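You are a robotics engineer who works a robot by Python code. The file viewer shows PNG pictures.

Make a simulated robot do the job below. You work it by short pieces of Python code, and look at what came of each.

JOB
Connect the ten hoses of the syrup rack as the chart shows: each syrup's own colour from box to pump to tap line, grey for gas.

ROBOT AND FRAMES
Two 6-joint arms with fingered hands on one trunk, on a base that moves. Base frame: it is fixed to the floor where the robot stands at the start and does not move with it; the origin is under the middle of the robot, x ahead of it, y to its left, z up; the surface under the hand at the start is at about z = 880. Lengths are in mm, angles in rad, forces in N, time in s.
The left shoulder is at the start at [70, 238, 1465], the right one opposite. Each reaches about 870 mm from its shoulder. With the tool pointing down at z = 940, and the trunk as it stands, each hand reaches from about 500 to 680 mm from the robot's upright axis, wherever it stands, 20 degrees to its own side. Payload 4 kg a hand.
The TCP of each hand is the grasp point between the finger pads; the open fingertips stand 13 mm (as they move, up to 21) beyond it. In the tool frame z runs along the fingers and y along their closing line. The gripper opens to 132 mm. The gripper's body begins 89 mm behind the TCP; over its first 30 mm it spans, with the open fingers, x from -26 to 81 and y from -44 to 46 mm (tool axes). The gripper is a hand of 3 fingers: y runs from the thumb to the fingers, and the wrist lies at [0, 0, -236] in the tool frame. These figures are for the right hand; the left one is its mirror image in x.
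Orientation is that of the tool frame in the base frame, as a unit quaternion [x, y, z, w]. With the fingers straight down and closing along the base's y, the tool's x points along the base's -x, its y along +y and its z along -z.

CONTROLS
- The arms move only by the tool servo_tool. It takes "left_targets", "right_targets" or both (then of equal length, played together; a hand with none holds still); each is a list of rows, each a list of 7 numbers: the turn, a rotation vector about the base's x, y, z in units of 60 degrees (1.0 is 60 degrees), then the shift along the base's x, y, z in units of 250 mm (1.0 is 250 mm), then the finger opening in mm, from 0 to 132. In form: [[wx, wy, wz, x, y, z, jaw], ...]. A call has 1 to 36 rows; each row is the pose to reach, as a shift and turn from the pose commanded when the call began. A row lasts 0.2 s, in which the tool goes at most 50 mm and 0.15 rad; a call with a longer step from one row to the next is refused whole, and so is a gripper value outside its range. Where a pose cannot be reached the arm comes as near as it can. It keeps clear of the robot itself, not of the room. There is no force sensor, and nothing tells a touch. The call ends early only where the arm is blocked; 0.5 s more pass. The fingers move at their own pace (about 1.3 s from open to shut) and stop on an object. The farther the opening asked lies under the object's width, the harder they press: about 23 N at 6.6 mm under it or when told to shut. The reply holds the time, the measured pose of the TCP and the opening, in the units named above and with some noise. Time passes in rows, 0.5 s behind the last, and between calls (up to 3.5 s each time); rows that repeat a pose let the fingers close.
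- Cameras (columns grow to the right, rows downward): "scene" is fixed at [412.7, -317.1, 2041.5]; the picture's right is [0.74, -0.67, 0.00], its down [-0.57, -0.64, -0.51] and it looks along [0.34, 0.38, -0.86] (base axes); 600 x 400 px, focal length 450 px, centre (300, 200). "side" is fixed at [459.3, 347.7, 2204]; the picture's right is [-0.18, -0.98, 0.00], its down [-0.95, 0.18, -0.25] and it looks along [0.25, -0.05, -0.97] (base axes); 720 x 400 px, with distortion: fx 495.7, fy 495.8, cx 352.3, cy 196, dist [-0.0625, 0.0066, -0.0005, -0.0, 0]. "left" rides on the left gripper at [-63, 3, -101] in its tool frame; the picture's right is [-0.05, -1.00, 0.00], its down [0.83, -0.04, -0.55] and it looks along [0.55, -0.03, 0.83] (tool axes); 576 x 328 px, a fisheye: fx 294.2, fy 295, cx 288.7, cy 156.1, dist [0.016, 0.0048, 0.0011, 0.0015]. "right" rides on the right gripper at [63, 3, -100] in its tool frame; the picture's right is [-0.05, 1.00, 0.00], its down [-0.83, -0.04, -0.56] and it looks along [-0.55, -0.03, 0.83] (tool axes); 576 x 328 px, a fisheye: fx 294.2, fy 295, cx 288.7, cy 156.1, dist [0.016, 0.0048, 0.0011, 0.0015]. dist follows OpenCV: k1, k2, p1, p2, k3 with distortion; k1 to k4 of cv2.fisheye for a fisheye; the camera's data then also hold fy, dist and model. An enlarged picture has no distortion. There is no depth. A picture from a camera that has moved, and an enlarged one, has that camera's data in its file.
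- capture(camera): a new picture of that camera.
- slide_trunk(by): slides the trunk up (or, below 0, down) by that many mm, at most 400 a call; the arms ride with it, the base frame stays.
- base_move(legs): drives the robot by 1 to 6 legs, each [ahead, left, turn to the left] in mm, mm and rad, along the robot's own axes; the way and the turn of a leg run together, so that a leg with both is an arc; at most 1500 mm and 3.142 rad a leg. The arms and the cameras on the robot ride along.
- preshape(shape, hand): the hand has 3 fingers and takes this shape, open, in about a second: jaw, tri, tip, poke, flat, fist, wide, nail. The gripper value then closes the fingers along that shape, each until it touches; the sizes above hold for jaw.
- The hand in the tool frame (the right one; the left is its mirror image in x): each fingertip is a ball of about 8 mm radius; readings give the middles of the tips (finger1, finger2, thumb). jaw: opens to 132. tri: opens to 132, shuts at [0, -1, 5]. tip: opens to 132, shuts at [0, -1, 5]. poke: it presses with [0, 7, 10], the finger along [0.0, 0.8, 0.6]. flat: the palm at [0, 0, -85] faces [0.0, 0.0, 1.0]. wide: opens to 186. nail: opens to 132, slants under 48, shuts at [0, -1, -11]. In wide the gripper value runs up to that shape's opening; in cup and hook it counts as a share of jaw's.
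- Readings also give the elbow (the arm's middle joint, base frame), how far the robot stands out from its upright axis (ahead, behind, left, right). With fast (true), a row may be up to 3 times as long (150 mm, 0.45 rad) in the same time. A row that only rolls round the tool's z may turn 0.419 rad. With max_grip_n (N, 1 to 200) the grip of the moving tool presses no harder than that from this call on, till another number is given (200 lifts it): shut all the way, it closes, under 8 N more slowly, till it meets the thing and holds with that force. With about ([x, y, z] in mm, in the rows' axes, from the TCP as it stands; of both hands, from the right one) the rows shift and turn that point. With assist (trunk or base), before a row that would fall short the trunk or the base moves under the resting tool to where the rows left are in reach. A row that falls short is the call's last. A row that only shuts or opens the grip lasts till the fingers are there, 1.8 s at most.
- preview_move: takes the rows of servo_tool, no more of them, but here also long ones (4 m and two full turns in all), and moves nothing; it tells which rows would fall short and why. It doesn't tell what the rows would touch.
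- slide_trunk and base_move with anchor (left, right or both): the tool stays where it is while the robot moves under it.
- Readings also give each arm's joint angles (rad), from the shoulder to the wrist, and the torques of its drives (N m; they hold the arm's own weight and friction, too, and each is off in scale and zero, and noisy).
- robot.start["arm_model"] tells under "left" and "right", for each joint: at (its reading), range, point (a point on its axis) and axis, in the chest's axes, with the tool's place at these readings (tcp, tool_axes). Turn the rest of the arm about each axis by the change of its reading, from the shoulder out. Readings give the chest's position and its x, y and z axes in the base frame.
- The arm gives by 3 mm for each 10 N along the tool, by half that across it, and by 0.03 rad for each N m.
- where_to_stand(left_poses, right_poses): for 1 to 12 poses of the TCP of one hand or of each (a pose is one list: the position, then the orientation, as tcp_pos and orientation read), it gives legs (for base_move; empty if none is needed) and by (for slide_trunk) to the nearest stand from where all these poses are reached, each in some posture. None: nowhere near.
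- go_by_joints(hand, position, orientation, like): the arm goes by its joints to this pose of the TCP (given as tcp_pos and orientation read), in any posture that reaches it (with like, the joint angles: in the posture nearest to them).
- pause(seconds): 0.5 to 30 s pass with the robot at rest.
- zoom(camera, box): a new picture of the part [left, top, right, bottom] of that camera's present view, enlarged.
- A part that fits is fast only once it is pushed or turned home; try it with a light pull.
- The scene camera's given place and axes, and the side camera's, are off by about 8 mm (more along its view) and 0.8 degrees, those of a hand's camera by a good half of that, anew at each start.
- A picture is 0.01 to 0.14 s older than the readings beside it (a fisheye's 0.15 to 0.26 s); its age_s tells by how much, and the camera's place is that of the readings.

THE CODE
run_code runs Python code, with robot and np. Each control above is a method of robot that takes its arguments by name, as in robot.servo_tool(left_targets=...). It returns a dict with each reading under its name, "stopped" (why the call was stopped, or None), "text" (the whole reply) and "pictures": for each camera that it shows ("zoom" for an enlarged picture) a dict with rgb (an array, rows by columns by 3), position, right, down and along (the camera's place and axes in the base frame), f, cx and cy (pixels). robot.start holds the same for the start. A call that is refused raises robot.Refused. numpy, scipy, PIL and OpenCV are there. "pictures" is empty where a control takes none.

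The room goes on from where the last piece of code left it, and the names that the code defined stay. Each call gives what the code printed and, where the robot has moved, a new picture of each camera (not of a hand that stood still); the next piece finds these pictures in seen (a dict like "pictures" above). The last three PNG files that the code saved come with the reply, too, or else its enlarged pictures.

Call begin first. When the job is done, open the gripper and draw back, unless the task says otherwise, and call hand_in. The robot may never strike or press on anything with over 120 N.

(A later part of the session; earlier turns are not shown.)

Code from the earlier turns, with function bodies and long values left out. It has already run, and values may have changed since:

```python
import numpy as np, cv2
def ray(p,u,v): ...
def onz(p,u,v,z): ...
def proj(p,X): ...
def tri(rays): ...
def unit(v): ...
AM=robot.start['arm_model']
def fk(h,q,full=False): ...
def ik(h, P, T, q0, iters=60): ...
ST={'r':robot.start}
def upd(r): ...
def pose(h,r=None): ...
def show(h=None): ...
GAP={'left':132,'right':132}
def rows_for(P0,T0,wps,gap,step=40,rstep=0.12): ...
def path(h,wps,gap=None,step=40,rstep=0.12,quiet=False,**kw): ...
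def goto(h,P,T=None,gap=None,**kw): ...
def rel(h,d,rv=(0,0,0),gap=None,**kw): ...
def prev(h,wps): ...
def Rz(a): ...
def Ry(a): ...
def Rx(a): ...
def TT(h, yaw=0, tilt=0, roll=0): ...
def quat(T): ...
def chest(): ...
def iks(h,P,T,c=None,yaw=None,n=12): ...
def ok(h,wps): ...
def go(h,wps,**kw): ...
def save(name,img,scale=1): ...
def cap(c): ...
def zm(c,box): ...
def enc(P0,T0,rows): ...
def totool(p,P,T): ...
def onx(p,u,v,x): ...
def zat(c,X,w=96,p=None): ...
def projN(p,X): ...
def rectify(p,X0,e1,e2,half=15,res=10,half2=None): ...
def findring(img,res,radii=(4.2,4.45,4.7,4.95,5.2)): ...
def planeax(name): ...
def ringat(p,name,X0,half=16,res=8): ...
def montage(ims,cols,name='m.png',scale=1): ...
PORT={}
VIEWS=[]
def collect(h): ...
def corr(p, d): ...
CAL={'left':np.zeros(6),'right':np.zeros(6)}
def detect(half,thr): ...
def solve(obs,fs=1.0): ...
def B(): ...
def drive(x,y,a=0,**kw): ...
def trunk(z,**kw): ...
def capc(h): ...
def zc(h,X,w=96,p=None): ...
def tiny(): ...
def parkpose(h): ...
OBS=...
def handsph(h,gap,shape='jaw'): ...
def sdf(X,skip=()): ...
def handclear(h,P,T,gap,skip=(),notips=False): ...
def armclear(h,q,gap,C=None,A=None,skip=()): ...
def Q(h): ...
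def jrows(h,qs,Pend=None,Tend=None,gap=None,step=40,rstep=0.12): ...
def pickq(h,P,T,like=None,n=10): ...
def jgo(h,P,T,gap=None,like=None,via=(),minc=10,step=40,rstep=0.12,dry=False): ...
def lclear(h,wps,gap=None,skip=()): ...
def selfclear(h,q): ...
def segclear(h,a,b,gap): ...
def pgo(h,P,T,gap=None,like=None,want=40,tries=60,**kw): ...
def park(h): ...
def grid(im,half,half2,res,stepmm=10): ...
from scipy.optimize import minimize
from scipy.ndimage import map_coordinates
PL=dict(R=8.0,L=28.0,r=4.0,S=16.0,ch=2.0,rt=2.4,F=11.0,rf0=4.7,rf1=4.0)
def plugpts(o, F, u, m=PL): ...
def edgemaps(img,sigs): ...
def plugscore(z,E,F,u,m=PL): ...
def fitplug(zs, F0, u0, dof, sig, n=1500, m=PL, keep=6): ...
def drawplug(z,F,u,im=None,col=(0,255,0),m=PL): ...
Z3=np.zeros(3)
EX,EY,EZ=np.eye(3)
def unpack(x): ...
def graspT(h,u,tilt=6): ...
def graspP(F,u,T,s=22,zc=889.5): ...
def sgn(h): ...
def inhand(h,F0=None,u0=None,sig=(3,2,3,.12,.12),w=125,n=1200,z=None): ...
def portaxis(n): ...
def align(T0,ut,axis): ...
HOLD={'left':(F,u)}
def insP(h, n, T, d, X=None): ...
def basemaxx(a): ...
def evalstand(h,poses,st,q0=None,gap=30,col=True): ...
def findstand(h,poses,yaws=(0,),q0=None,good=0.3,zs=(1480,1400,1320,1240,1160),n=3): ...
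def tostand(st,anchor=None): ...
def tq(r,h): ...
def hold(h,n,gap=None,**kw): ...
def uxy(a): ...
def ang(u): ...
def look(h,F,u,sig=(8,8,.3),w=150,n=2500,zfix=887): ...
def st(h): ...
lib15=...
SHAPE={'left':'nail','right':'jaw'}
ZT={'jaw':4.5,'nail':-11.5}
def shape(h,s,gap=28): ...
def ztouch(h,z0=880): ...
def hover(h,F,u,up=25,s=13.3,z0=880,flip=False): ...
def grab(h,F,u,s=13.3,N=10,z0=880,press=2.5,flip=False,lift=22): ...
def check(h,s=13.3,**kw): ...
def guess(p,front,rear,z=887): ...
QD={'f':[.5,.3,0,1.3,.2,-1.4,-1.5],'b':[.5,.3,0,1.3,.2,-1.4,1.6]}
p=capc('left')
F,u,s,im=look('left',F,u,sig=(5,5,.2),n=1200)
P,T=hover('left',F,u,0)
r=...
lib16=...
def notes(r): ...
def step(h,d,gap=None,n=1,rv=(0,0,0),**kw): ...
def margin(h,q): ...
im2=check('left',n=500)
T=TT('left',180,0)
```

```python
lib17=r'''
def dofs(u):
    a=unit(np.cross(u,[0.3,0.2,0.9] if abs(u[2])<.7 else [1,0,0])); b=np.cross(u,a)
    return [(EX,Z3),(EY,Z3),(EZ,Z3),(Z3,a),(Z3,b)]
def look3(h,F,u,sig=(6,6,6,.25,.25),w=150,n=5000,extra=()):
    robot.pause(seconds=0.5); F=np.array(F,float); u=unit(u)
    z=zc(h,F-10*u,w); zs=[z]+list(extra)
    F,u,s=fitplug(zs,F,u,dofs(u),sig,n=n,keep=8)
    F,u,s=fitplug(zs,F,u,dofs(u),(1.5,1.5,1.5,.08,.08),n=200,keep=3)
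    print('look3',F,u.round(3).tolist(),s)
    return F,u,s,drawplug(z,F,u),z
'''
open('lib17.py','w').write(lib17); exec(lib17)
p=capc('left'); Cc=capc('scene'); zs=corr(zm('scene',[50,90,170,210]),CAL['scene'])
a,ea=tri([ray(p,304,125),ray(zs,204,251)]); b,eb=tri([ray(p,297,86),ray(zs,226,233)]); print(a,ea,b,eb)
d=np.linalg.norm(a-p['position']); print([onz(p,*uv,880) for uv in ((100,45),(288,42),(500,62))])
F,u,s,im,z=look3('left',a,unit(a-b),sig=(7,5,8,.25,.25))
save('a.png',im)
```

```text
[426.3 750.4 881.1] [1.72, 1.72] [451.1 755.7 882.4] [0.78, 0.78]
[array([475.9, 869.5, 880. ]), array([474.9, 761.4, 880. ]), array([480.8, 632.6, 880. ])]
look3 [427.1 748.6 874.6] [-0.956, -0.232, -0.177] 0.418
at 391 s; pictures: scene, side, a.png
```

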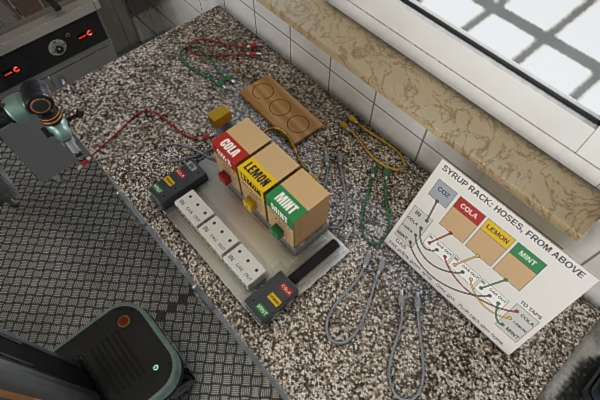

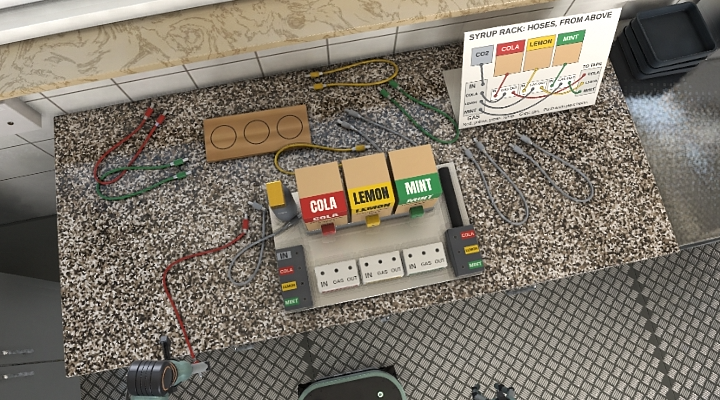

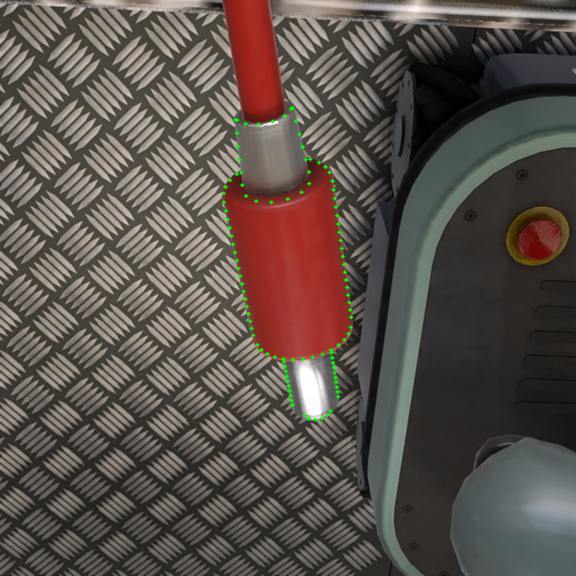

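```python
OBS['counter']=([474,-600,835],[1230,1100,880]); OBS['cabinet']=([497,-600,0],[1230,1100,880]); OBS['handles']=([455,-600,350],[500,1100,790])
def frame_x(h,u,zdir):
    x=sgn(h)*unit(u); z=unit(np.array(zdir,float)-(np.array(zdir)@x)*x); return np.array([x,np.cross(z,x),z]).T
T=frame_x('left',u,[0,0,-1]); P=F-13.3*u+11.5*T[:,2]
hold('left',2,gap=32)
go('left',[(P-30*T[:,2],T),(P,T)],step=12)
hold('left',5,gap=0,max_grip_n=12); st('left')
K=np.array([432,755,887.])
def kinkpose(h,K,a,yaw=180):
    u=Rz(yaw)@Ry(a)@EX; T=frame_x(h,u,Rz(yaw)@Ry(a)@-EZ); return K+24.8*u+11.5*T[:,2],T
go('left',[kinkpose('left',K,15)],step=10)
w=[kinkpose('left',K,a) for a in (30,45,60,75,95)]; print(lclear('left',w))
go('left',w,rstep=.1); show('left'); st('left')
hold('left',3,gap=50); upd(robot.pause(seconds=2))
P,T=pose('left'); 
F,u,s,im,z=look3('left',K+[0,0,-38],[-.1,0,-1],sig=(8,5,8,.25,.25))
save('a.png',im)
```

```text
t 396.2 gap 9.2 [[-12.2, 9.5, -10.2], [12.4, 10.2, -11.1], [0.3, -16.1, -11.3]]
(14.9, 'counter', [12.0, 8.0, 4.0])
PREVIEW: left hand would fall short: row 7, 8, 9, 10 (row 7: the arm can't take that pose from this posture; short by 4.0 mm and 0.157 rad; another posture of the arm reaches the last pose; with assist the robot looks for a place from which the rows are in reach)
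Traceback (most recent call last):
  File "code54", line 14, in <module>
    go('left',w,rstep=.1); show('left'); st('left')
    ~~^^^^^^^^^^^^^^^^^^^
RuntimeError: preview fails
at 397 s; pictures: scene, left, side
```

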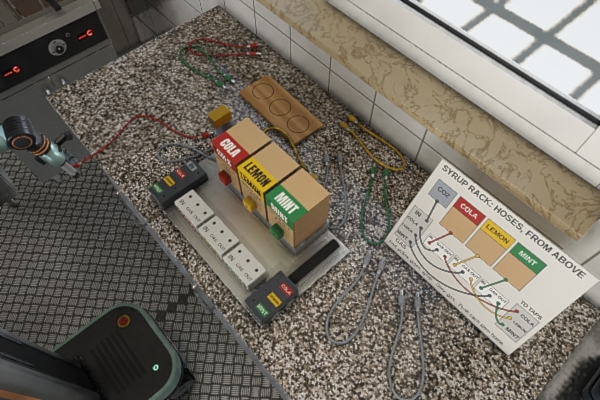

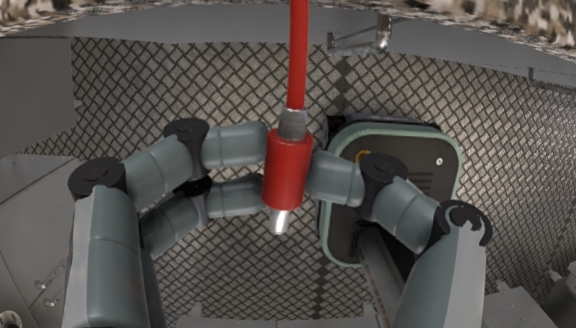

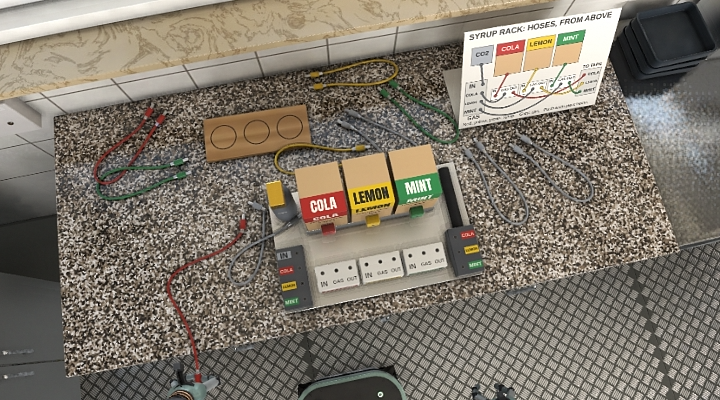

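```python
drive(0,517,0,anchor='left'); show('left'); st('left')
def qseq(h,poses,q0=None):
    C,A=chest(); q=Q(h) if q0 is None else np.array(q0); out=[]
    for P,T in poses:
        s=q.copy(); s[4]=0 if abs(q[4])<.6 else q[4]
        q,e,er=ik(h,A.T@(P-C),A.T@T,s); out.append(q); print(np.round(q,2).tolist(),round(e,1),round(er,3))
    return out
w=[kinkpose('left',K,a) for a in (30,45,60,75,95)]
qs=qseq('left',w); ok('left',w)
```

```text
base [2.0, 512.9, 0.011] None
left P [411.7 752.9 871.3] x [-0.967, -0.002, -0.256] z [0.256, -0.004, -0.967] gap 8.8 q [-0.21, -0.01, 0.0, 1.93, -0.0, -1.46, 1.56]
base [2.0, 512.9, 0.011] chest [4.6, 513.4, 1401.9] t 400.8 stopped None
  t 400.8 gap 8.8 [[-12.8, 10.2, -9.9], [12.4, 10.2, -11.1], [0.3, -16.1, -11.3]]
[-0.36, 0.01, 0.0, 1.95, 0.01, -1.07, 1.56] 0.0 0.0
[-0.48, 0.01, 0.0, 1.9, 0.02, -0.64, 1.56] 0.0 0.0
[-0.52, 0.01, 0.0, 1.75, 0.05, -0.19, 1.52] 0.0 0.0
[-0.47, 0.01, 0.0, 1.52, -0.04, 0.26, 1.61] 0.0 0.0
[-0.28, 0.0, 0.0, 1.07, -0.01, 0.87, 1.58] 0.0 0.0
at 401 s; pictures: scene, right, side
```

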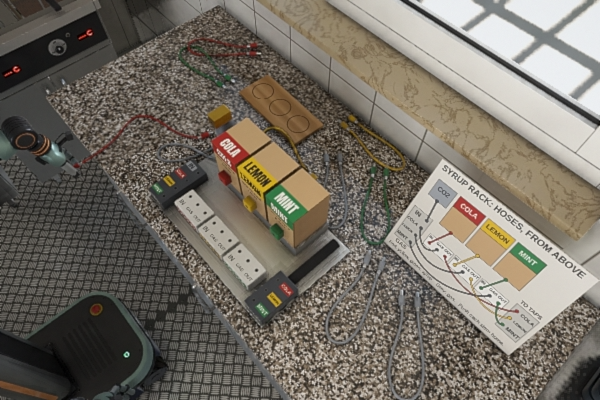

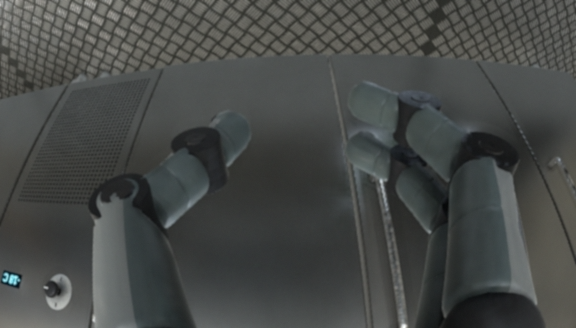

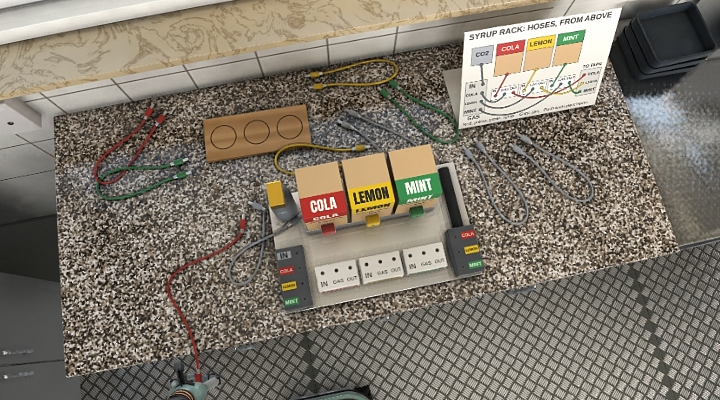

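```python
go('left',w,rstep=.1); show('left'); st('left'); p0=cap('left')
hold('left',3,gap=50); upd(robot.pause(seconds=2))
F,u,s,im,z=look3('left',K+[0,0,-38],[-.1,0,-1],sig=(8,5,8,.25,.25))
montage([p0['rgb'],im],2)
```

```text
left P [446.8 757.  861.1] x [0.086, -0.003, -0.996] z [0.996, 0.0, 0.086] gap 8.9 q [-0.29, 0.0, 0.0, 1.07, -0.01, 0.87, 1.59]
base [2.0, 512.8, 0.011] chest [4.6, 513.8, 1401.9] t 404.7 stopped None
  t 404.7 gap 8.9 [[-12.8, 10.2, -9.9], [12.4, 10.2, -11.1], [0.0, -17.0, -12.3]]
look3 [438.8 745.8 857.5] [0.283, -0.605, -0.744] 0.077
at 409 s; pictures: scene, left, side, m.png
```

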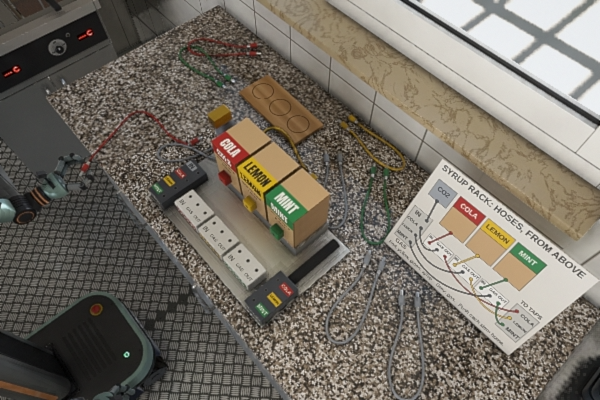

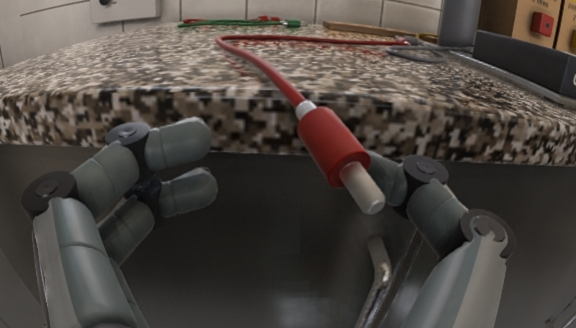

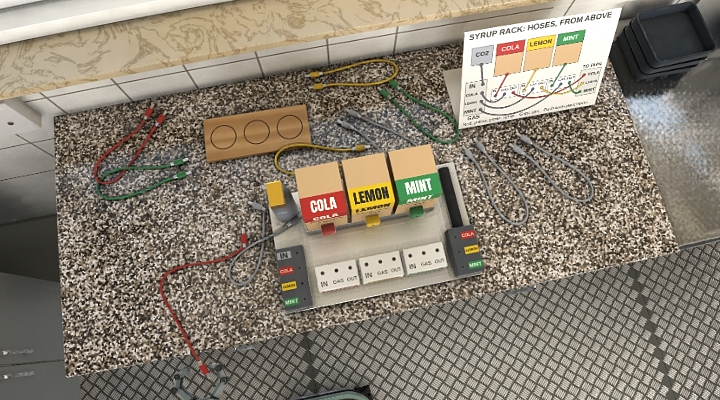

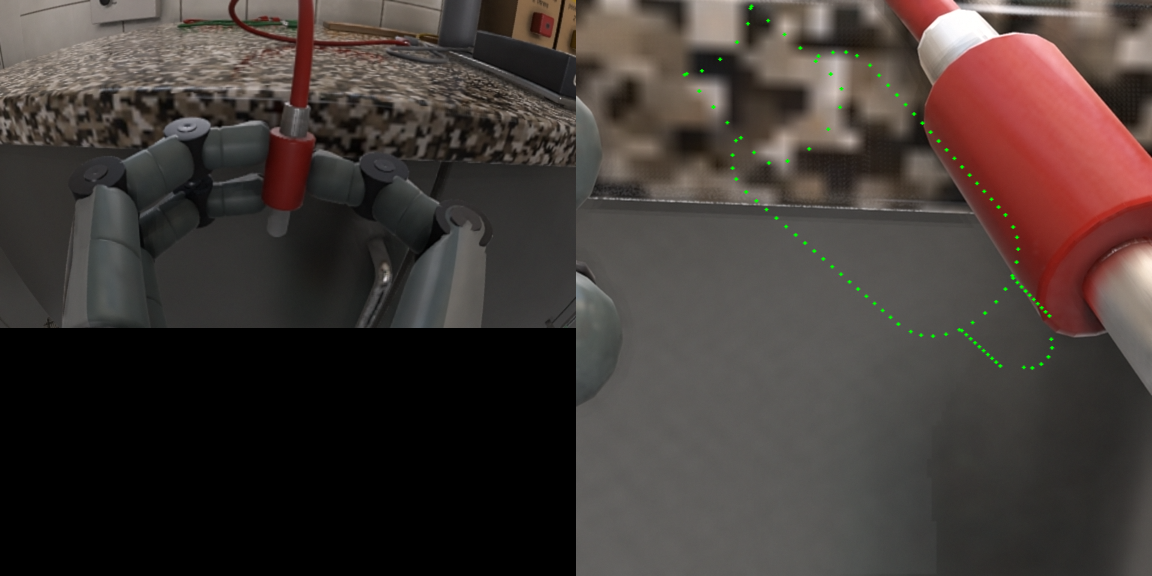

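```python
P,T=pose('left')
go('left',[(P+[-60,0,-5],T)],gap=70)
shape('left','jaw',30)
pgo('left',[520,740,1000],TT('left',0,25),like=QD['f'],want=60)
Sc=capc('side'); z=corr(zm('side',[200,180,320,290]),CAL['side']); save('a.png',z['rgb']); zS=z
```

```text
Traceback (most recent call last):
  File "code57", line 5, in <module>
    pgo('left',[520,740,1000],TT('left',0,25),like=QD['f'],want=60)
    ~~~^^^^^^^^^^^^^^^^^^^^^^^^^^^^^^^^^^^^^^^^^^^^^^^^^^^^^^^^^^^^
RuntimeError: no path
at 414 s; pictures: scene, left, side
```

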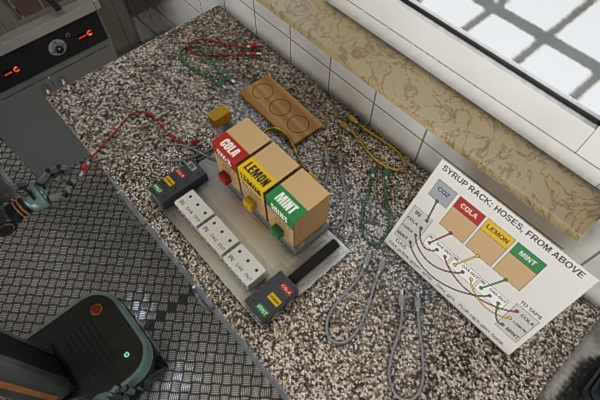

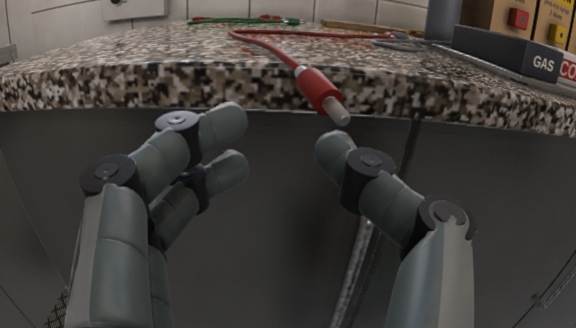

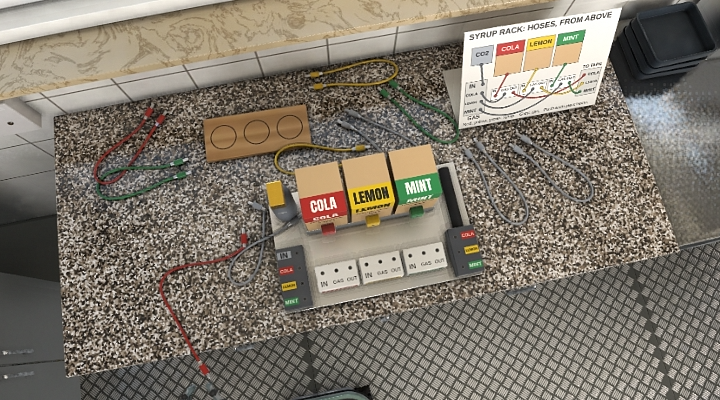

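```python
P,T=pose('left')
go('left',[(P+[-15,0,0],T),(P+[-15,0,130],T)])
pgo('left',[560,740,1000],TT('left',0,25),like=QD['f'],want=50)
zS=corr(zm('side',[200,180,320,290]),CAL['side']); save('a.png',zS['rgb']); show('left')
```

```text
left P [562.  737.7 999.4] x [0.905, -0.003, 0.425] z [0.425, -0.003, -0.905] gap 29.6 q [0.21, -0.07, 0.0, 1.84, -0.05, -1.61, -1.6]
base [2.0, 512.8, 0.011] chest [5.1, 515.1, 1400.7] t 423.8 stopped None
at 424 s; pictures: scene, left, side, a.png
```

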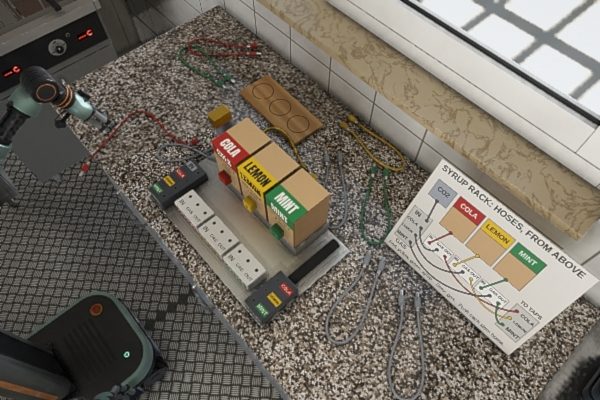

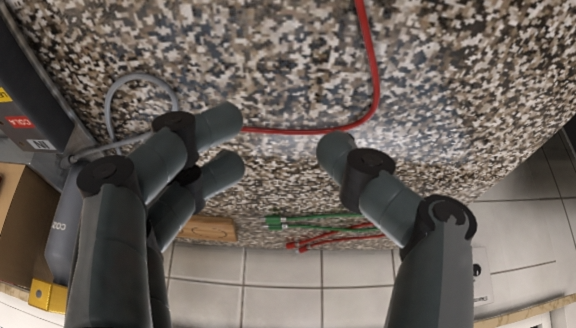

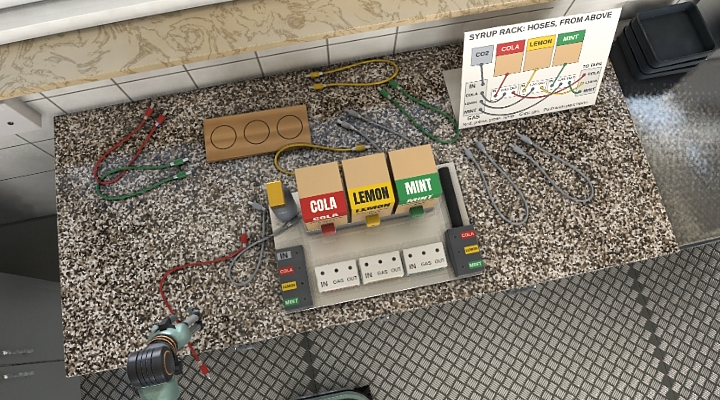

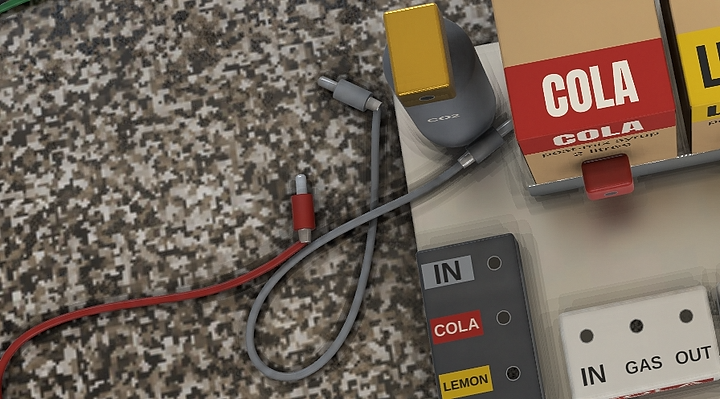

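```python
c=onz(zS,298,325,883); print(c,onz(zS,285,378,883),guess(zS,(302,194),(303,228)))
T=TT('left',10,0)
stn=findstand('left',[([c[0],c[1],930],T),([490,600,894],T),([740,590,894],T)],n=1)
tostand(stn,'left')
hold('left',2,gap=2,max_grip_n=10)
go('left',[([c[0],c[1],940],T)]); 
p=capc('left'); save('a.png',p['rgb']); print(proj(p,c))
```

```text
[667.2 602.7 883. ] [630.5 617.1 883. ] (array([763.5, 586.2, 887. ]), array([ 1. , -0.1,  0. ]))
stand [ 223.  220.    0. 1480.] margin 0.38 [[0.11, 0.39, 0.0, 1.46, 0.39, -1.58, -1.44], [0.4, 0.26, 0.0, 1.0, 0.24, -1.42, -1.54]]
base [123.6, 358.1, 0.011] None
[287.5  90.1]
at 434 s; pictures: scene, right, left, side, a.png
```

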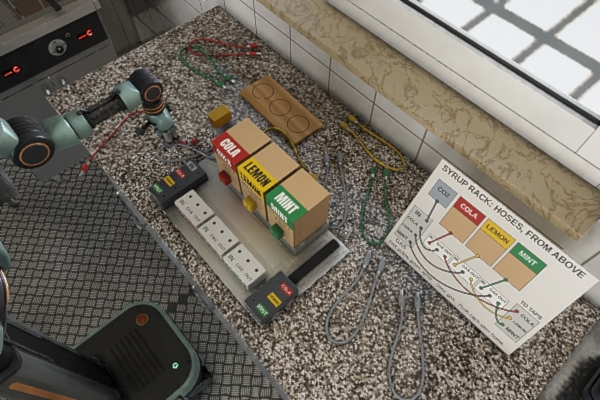

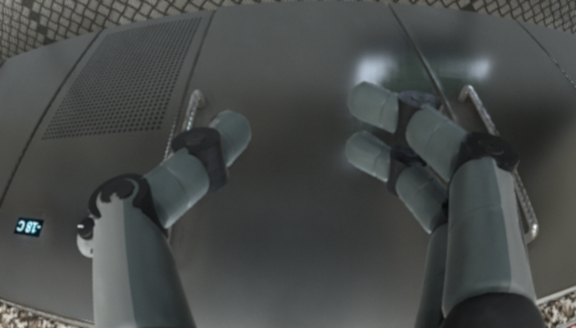

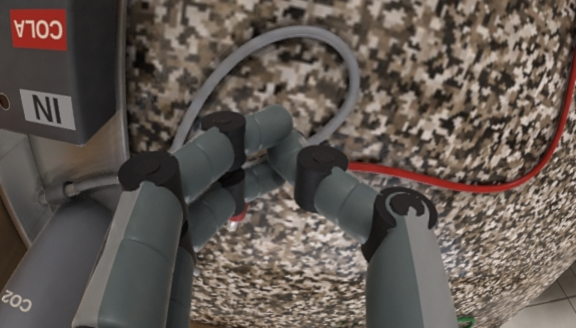

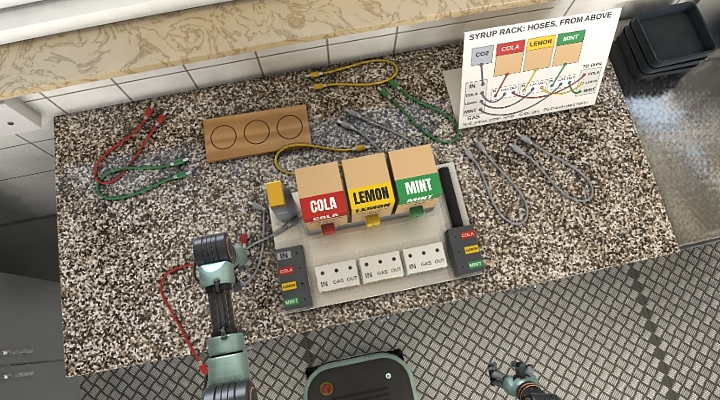

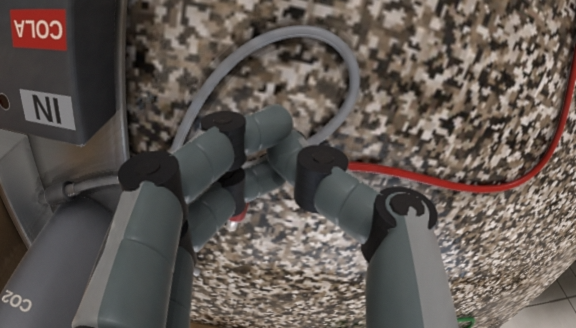

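```python
T=TT('left',0,0)
go('left',[([665,600,905],T),([665,600,894.5],T)],step=10)
go('left',[([510,612,894.5],T)],step=15)
go('left',[([530,612,900],T),([560,612,1000],TT('left',0,20))])
zS=corr(zm('side',[170,200,320,350]),CAL['side']); save('a.png',zS['rgb'])
```

```text
at 440 s; pictures: scene, left, side, a.png
```

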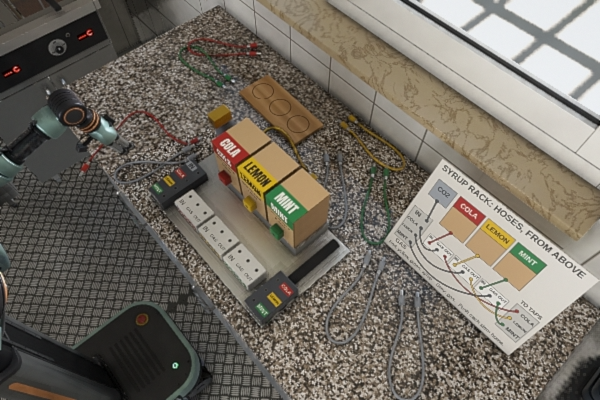

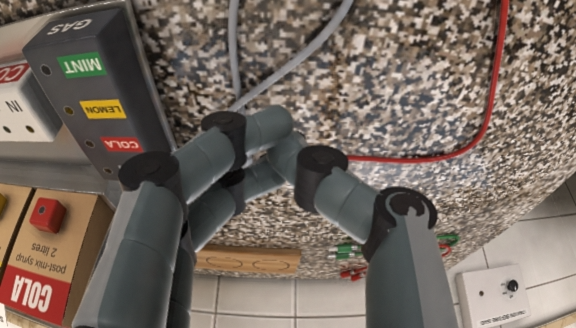

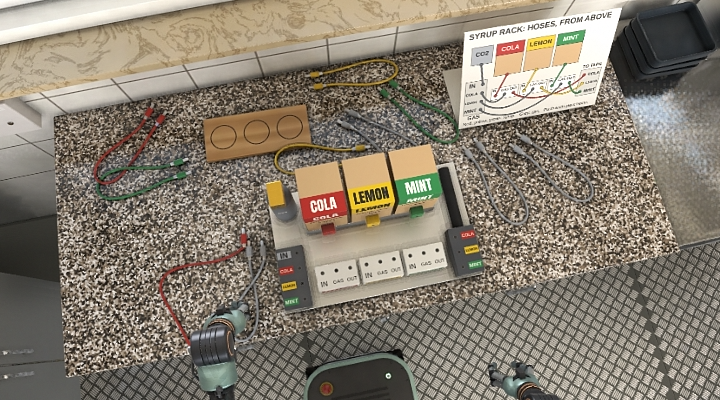

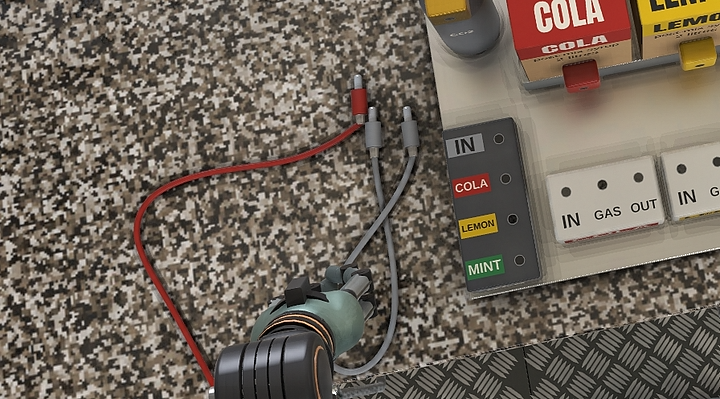

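```python
shape('left','jaw',28)
F,u=guess(zS,(359,90),(360,116)); print(F,ang(u))
stn=findstand('left',[hover('left',F,u,30),hover('left',F,u,-3),([650,357,966],TT('left',0,0)),([690,357,966],TT('left',0,0))],n=2)
go('left',[([680,600,1000],TT('left',0,15))])
tostand(stn,'left')
go('left',[hover('left',F,u,50),hover('left',F,u)])
F,u,s,im=look('left',F,u,sig=(8,8,.15),n=1500); save('a.png',im)
```

```text
[762.2 586.3 887. ] -5.361464748866493
stand [ 223.   94.    0. 1480.] margin 0.01 [[0.57, 0.46, 0.0, 0.71, 0.39, -1.35, -2.02], [0.17, 0.08, 0.0, 1.58, 0.08, -1.76, -1.57]]
stand [ 223.  194.    0. 1480.] margin -0.12 [[0.43, 0.31, 0.0, 1.03, 0.29, -1.48, -1.82], [0.18, -0.21, 0.0, 1.56, -0.21, -1.74, -1.57]]
base [225.0, 89.9, 0.015] None
look [763.4 585.2 886.4] -4.2 0.381
at 451 s; pictures: scene, right, left, side, a.png
```

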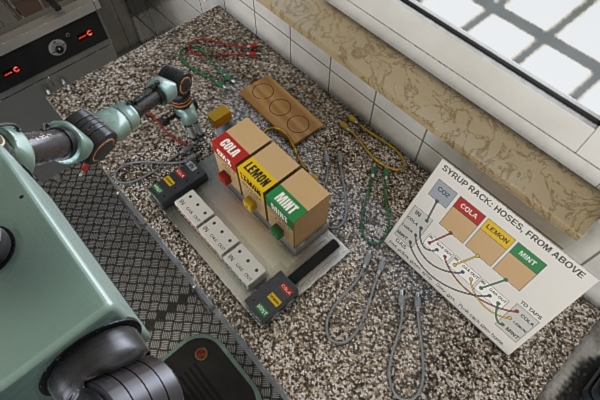

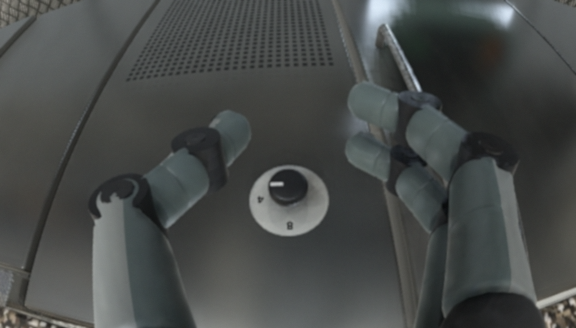

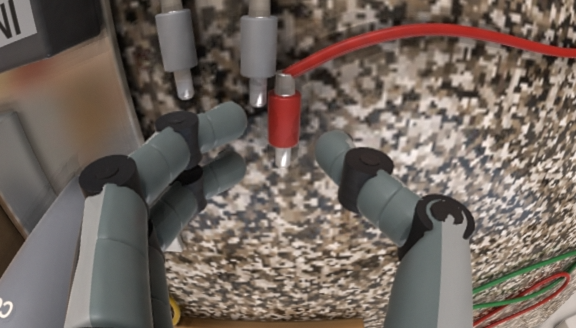

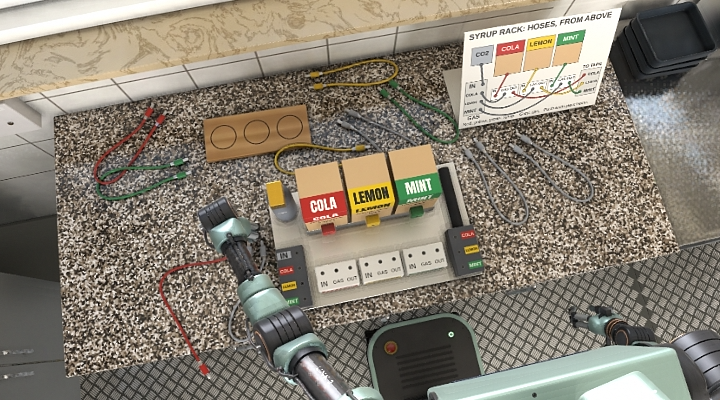

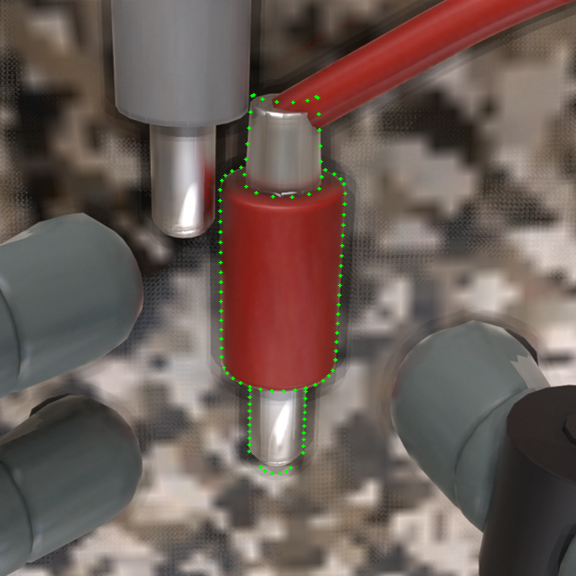

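```python
P,T=hover('left',F,u,0,s=-4)
off=-3.5*T[:,1]
go('left',[(P+off+[0,0,14],T),(P+off+[0,0,1],T)],step=8)
go('left',[(hover('left',F,u,1,s=22)[0]+off,T)],step=6)
go('left',[hover('left',F,u,4),hover('left',F,u,22)],step=8)
F,u,s,im=look('left',F,u,sig=(3,3,.15),n=800); save('a.png',im)
```

```text
PREVIEW: left hand would fall short: row 2 (row 2: the arm is stretched; short by 10.0 mm and 0.0 rad; the last pose is in reach with the trunk moved by -150.0 mm; with assist the robot looks for a place from which the rows are in reach)
Traceback (most recent call last):
  File "code62", line 4, in <module>
    go('left',[(P+off+[0,0,14],T),(P+off+[0,0,1],T)],step=8)
    ~~^^^^^^^^^^^^^^^^^^^^^^^^^^^^^^^^^^^^^^^^^^^^^^^^^^^^^^
RuntimeError: preview fails
at 451 s; pictures: scene, side
```

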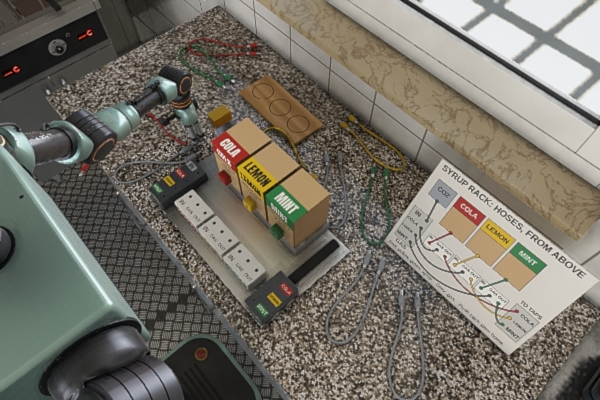

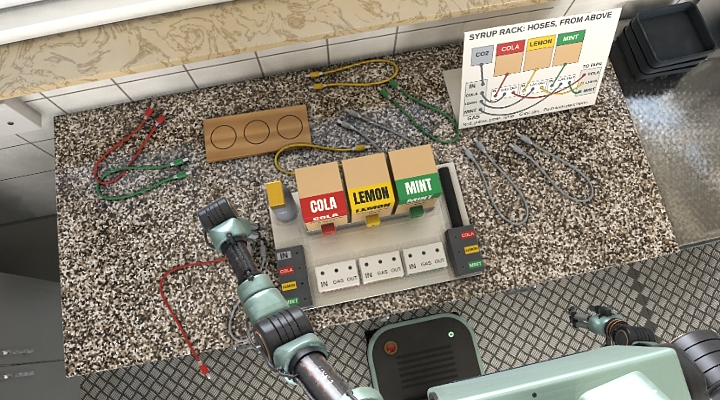

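```python
def parkpose(h):
    b,R=B(); s=1 if h=='left' else -1; zc=ST['r']['chest position'][2]
    return b+R@np.array([60,s*420,0])+[0,0,zc-740],R@TT(h,0,0)
go('right',[parkpose('right')]); show('right')
trunk(1420,anchor='left')
P,T=hover('left',F,u,0,s=-4)
off=-3.5*T[:,1]
go('left',[(P+off+[0,0,14],T),(P+off+[0,0,1],T)],step=8)
go('left',[(hover('left',F,u,1,s=22)[0]+off,T)],step=6)
go('left',[hover('left',F,u,4),hover('left',F,u,22)],step=8)
F,u,s,im=look('left',F,u,sig=(3,3,.15),n=800); save('a.png',im)
```

```text
right P [ 290.8 -327.6  737.8] x [-1.0, -0.014, 0.006] z [-0.006, 0.002, -1.0] gap 40.0 q [-0.73, 0.44, 0.0, 1.33, 0.57, -0.64, -1.74]
base [224.9, 90.1, 0.015] chest [225.5, 91.4, 1478.4] t 452.3 stopped None
look [761.1 591.5 886.9] -3.0 0.362
at 459 s; pictures: scene, right, left, side, a.png
```

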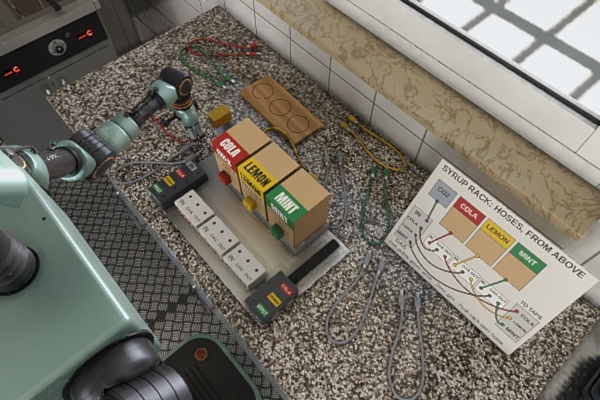

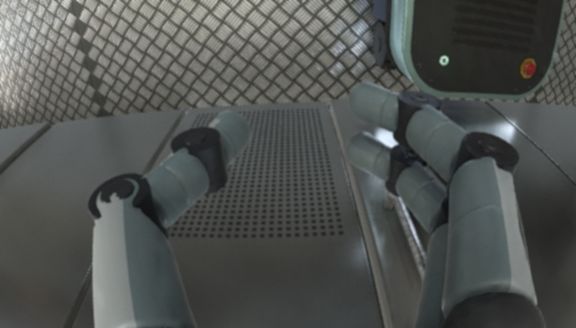

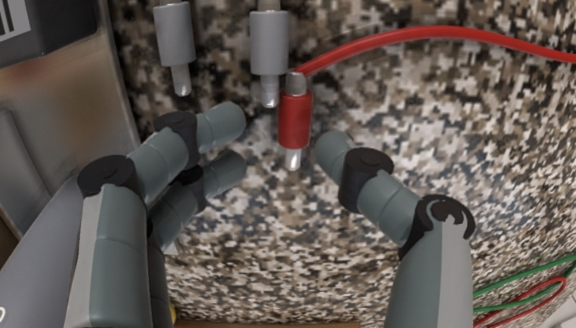

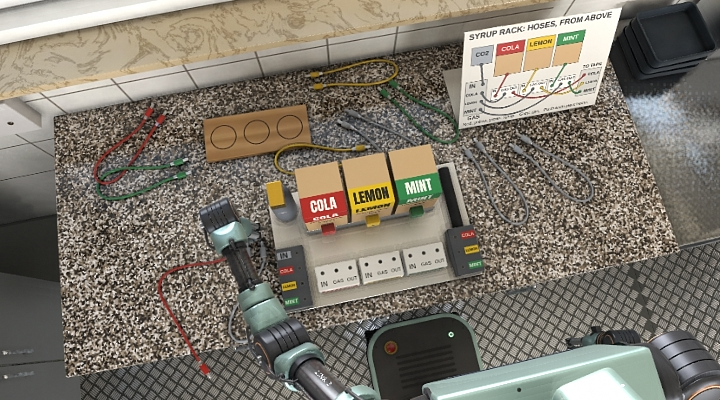

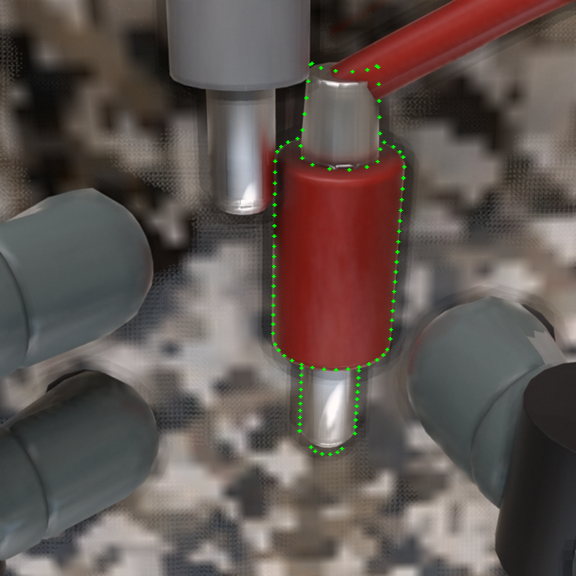

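```python
trunk(1380,anchor='left')
grab('left',F,u,s=2,N=6,lift=12)
P,T=pose('left')
go('left',[(P+[-25,60,0],T)],step=12); P,T=pose('left'); go('left',[([P[0],P[1],895],T)],step=6)
hold('left',3,gap=28); step('left',[0,0,25],n=3)
F=np.array([P[0],P[1],887])+2*u
F,u,s,im=look('left',F,u,sig=(4,4,.2),n=1000)
grab('left',F,u,s=13.3,N=10,press=4); im2=check('left',n=500)
montage([im,im2],2,scale=.8)
```

```text
grab: down [758.7, 591.1, 895.2] want [759.1 591.6 894. ] gap 9.6 9.1 [[-12.3, 14.2, 6.2], [11.3, 12.2, 5.0], [0.3, -12.8, 3.3]]
look [736.9 649.4 886.1] -8.1 0.458
grab: down [723.8, 651.2, 894.0] want [723.7 651.3 894. ] gap 13.7 13.7 [[-12.1, 12.9, 5.2], [11.7, 13.2, 4.9], [-0.1, -14.8, 4.6]]
inhand [11.8 -0.7  6.7] [0.999, -0.012, 0.039] 0.397
at 475 s; pictures: scene, right, left, side, m.png
```

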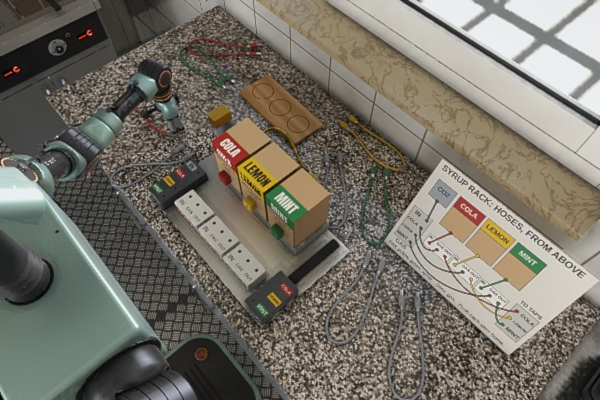

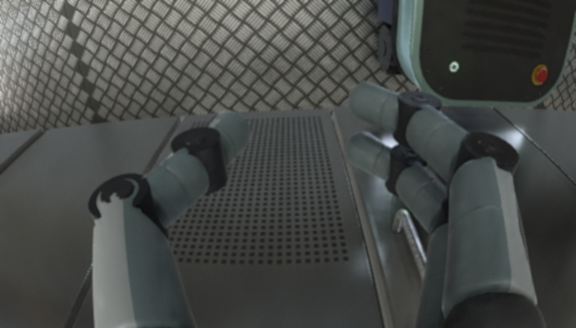

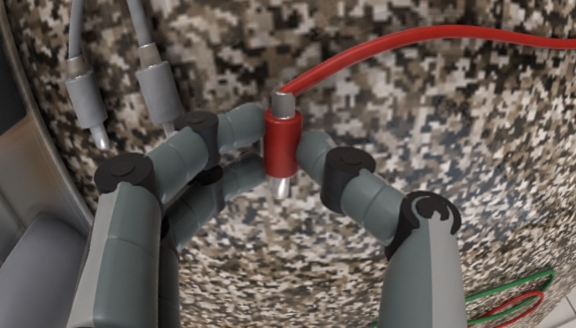

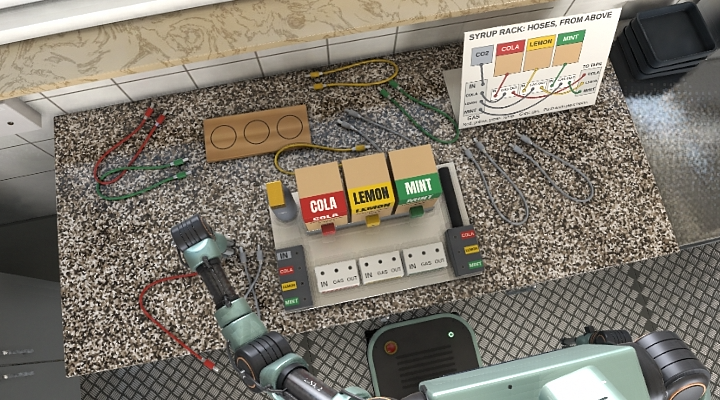

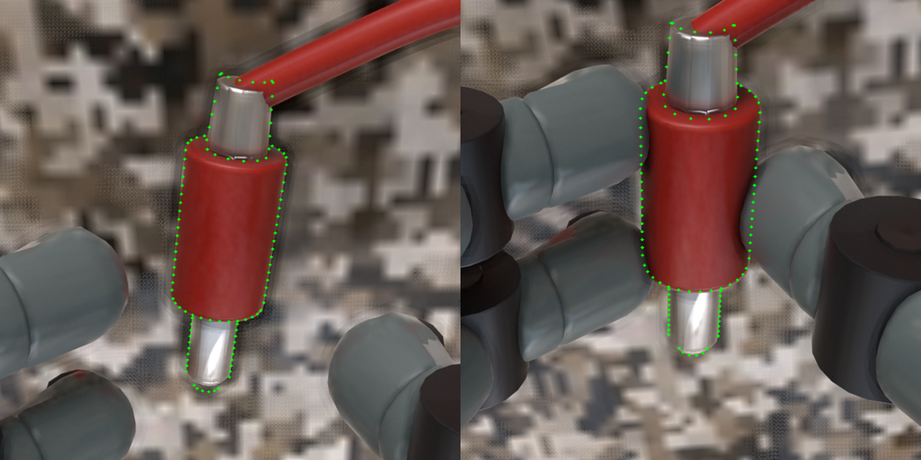

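```python
go('left',[([680,580,990],TT('left',0,8))],step=30); trunk(1480,anchor='left'); st('left')
T=align(TT('left',0,0),HOLD['left'][1],portaxis('boxC')); P=insP('left','boxC',T,20)
w=[([645,480,1000],T),([645,380,990],T),(P,T)]; print(lclear('left',w))
go('left',w,step=30); show('left'); st('left')
robot.pause(seconds=.5)
P,T=pose('left'); Fh,uh=HOLD['left']
z=zc('left',P+T@(Fh+12*uh),190); save('a.png',z['rgb'])
```

```text
t 478.4 gap 13.0 [[-12.3, 12.8, 4.1], [11.7, 13.2, 4.9], [-0.1, -14.8, 4.6]]
(29.1, 'boxC', [12.0, 8.0, 4.0])
left P [653.  357.8 975.6] x [0.999, -0.006, 0.036] z [0.036, 0.002, -0.999] gap 13.0 q [0.04, 0.08, 0.0, 1.79, 0.08, -1.79, -1.57]
base [224.9, 90.1, 0.015] chest [223.4, 89.4, 1479.1] t 481.3 stopped None
  t 481.3 gap 13.0 [[-12.3, 12.8, 4.1], [11.7, 13.2, 4.9], [-0.1, -14.8, 4.6]]
at 482 s; pictures: scene, right, left, side, a.png
```

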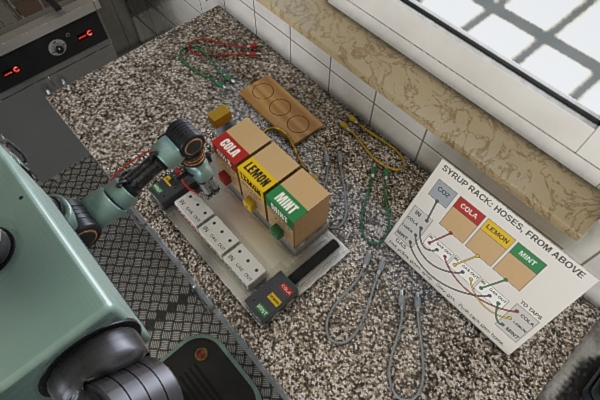

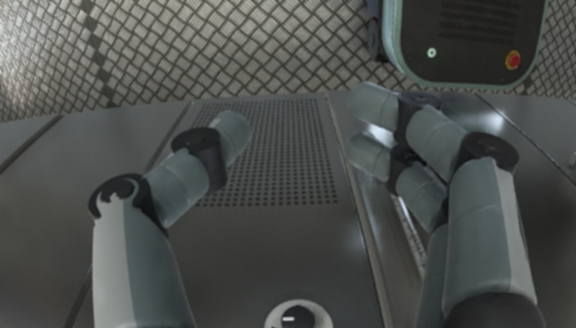

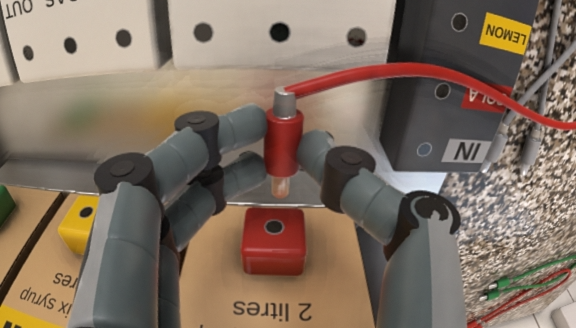

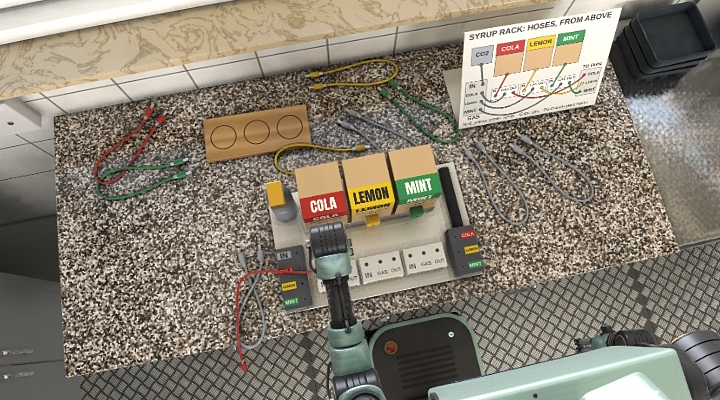

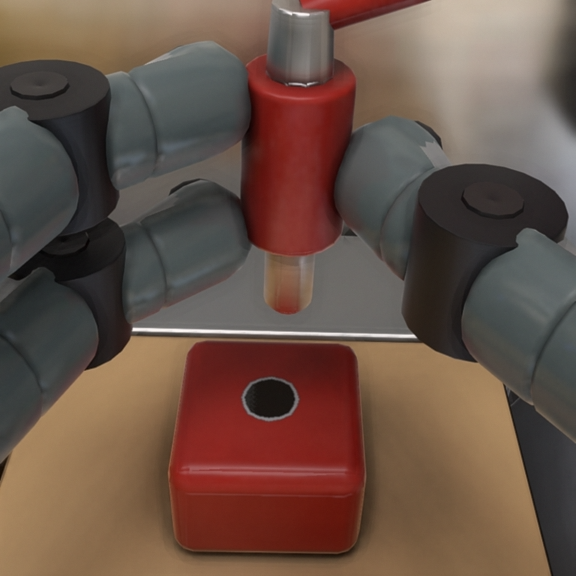

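```python
lib18=r'''
def fitring(z,n,X0,r=4.42,free=True):
    e1,e2=planeax(n); Es=edgemaps(z['rgb'],[2.0,0.7]); a=np.linspace(0,2*np.pi,48,endpoint=False)
    D=np.cos(a)[:,None]*e1+np.sin(a)[:,None]*e2; Tn=-np.sin(a)[:,None]*e1+np.cos(a)[:,None]*e2; v=unit(X0-z['position'])
    def P(x): return X0+x[0]*e1+x[1]*e2
    def f(x,E):
        X=P(x)+x[2]*D; p=projN(z,X); b=projN(z,X+.3*Tn)-p; th=np.arctan2(b[:,0],-b[:,1]); co=[p[:,1]-.5,p[:,0]-.5]
        return -np.mean(map_coordinates(E[0],co,order=1)*np.cos(2*th)+map_coordinates(E[1],co,order=1)*np.sin(2*th))
    x=np.array([0,0,r])
    for E in Es: s=minimize(f,x,args=(E,),method='Nelder-Mead',options=dict(initial_simplex=np.vstack([x,x+np.diag([.2,.2,.08])]))); x=s.x
    return P(x),x[2],-s.fun
def drawring(z,im,n,X,r=5.8,col=(0,255,255)):
    e1,e2=planeax(n); a=np.linspace(0,2*np.pi,24,endpoint=False)
    for p in projN(z,X+r*(np.cos(a)[:,None]*e1+np.sin(a)[:,None]*e2)): cv2.circle(im,(int(p[0]*16-8),int(p[1]*16-8)),20,col,-1,cv2.LINE_AA,4)
HOLE={}
def measure(h,n,w=150,sig=(1,1,1.5,.07,.07),nn=300,half=11,ring=True):
    robot.pause(seconds=0.5); P,T=pose(h); Fh,uh=HOLD[h]; ax=portaxis(n)
    z=zc(h,P+T@(Fh+2*uh),w)
    F,u,sc,im,_=inhand(h,Fh,uh,sig=sig,n=nn,z=z); HOLD[h]=(F,u)
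    tip=P+T@(F+PL['S']*u); uw=T@u
    s=r=0
    if ring:
        X,s,r,_=ringat(z,n,PORT[n],half)
        if s>0.55: HOLE[n]=X
    X=HOLE.get(n,PORT[n]); drawring(z,im,n,X)
    d=(X-tip)@ax; e=X-tip-d*ax
    print('measure F',F,'u',u.round(3).tolist(),sc,'| ring',round(s,2),r,'dX',X-PORT[n],'| dist %.1f'%d,'err',e,'tilt',np.degrees(uw-ax*(uw@ax)))
    return d,e,uw,im,z
'''
open('lib18.py','w').write(lib18); exec(lib18)
d,e,uw,im,z=measure('left','boxC',w=170)
print(fitring(z,'boxC',HOLE['boxC']))
# ring radius where the distance is known
for V in VIEWS:
    for n in ('boxC','boxM','cG'):
        if n in V['zs']:
            zz=corr(V['zs'][n],CAL[V['h']]); X,s,r,_=ringat(zz,n,PORT[n],9)
            if s>.8: print(n,np.round(fitring(zz,n,X)[1:],2).tolist(),end='; ')
save('a.png',im)
```

```text
measure F [13.4 -0.5  8.4] u [0.997, 0.0, 0.074] 0.333 | ring 0.94 4.45 dX [ 0.  -1.8  1.5] | dist 18.1 err [ 0.  -2.7  5. ] tilt [ 0.  -1.  -2.2]
(array([702.4, 355.7, 972. ]), np.float64(4.361521709473349), np.float64(0.6892466181445709))
boxC [4.43, 0.7]; cG [4.48, 0.64]; boxC [4.43, 0.67]; cG [4.48, 0.69]; boxC [4.46, 0.67]; boxC [4.44, 0.7]; boxC [4.43, 0.68]; cG [4.5, 0.64]; boxM [4.39, 0.69]; boxM [4.42, 0.64]; boxM [4.43, 0.65]; boxM [4.39, 0.68]; boxM [4.38, 0.66]; boxM [4.43, 0.63];
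at 483 s; pictures: scene, side, a.png
```

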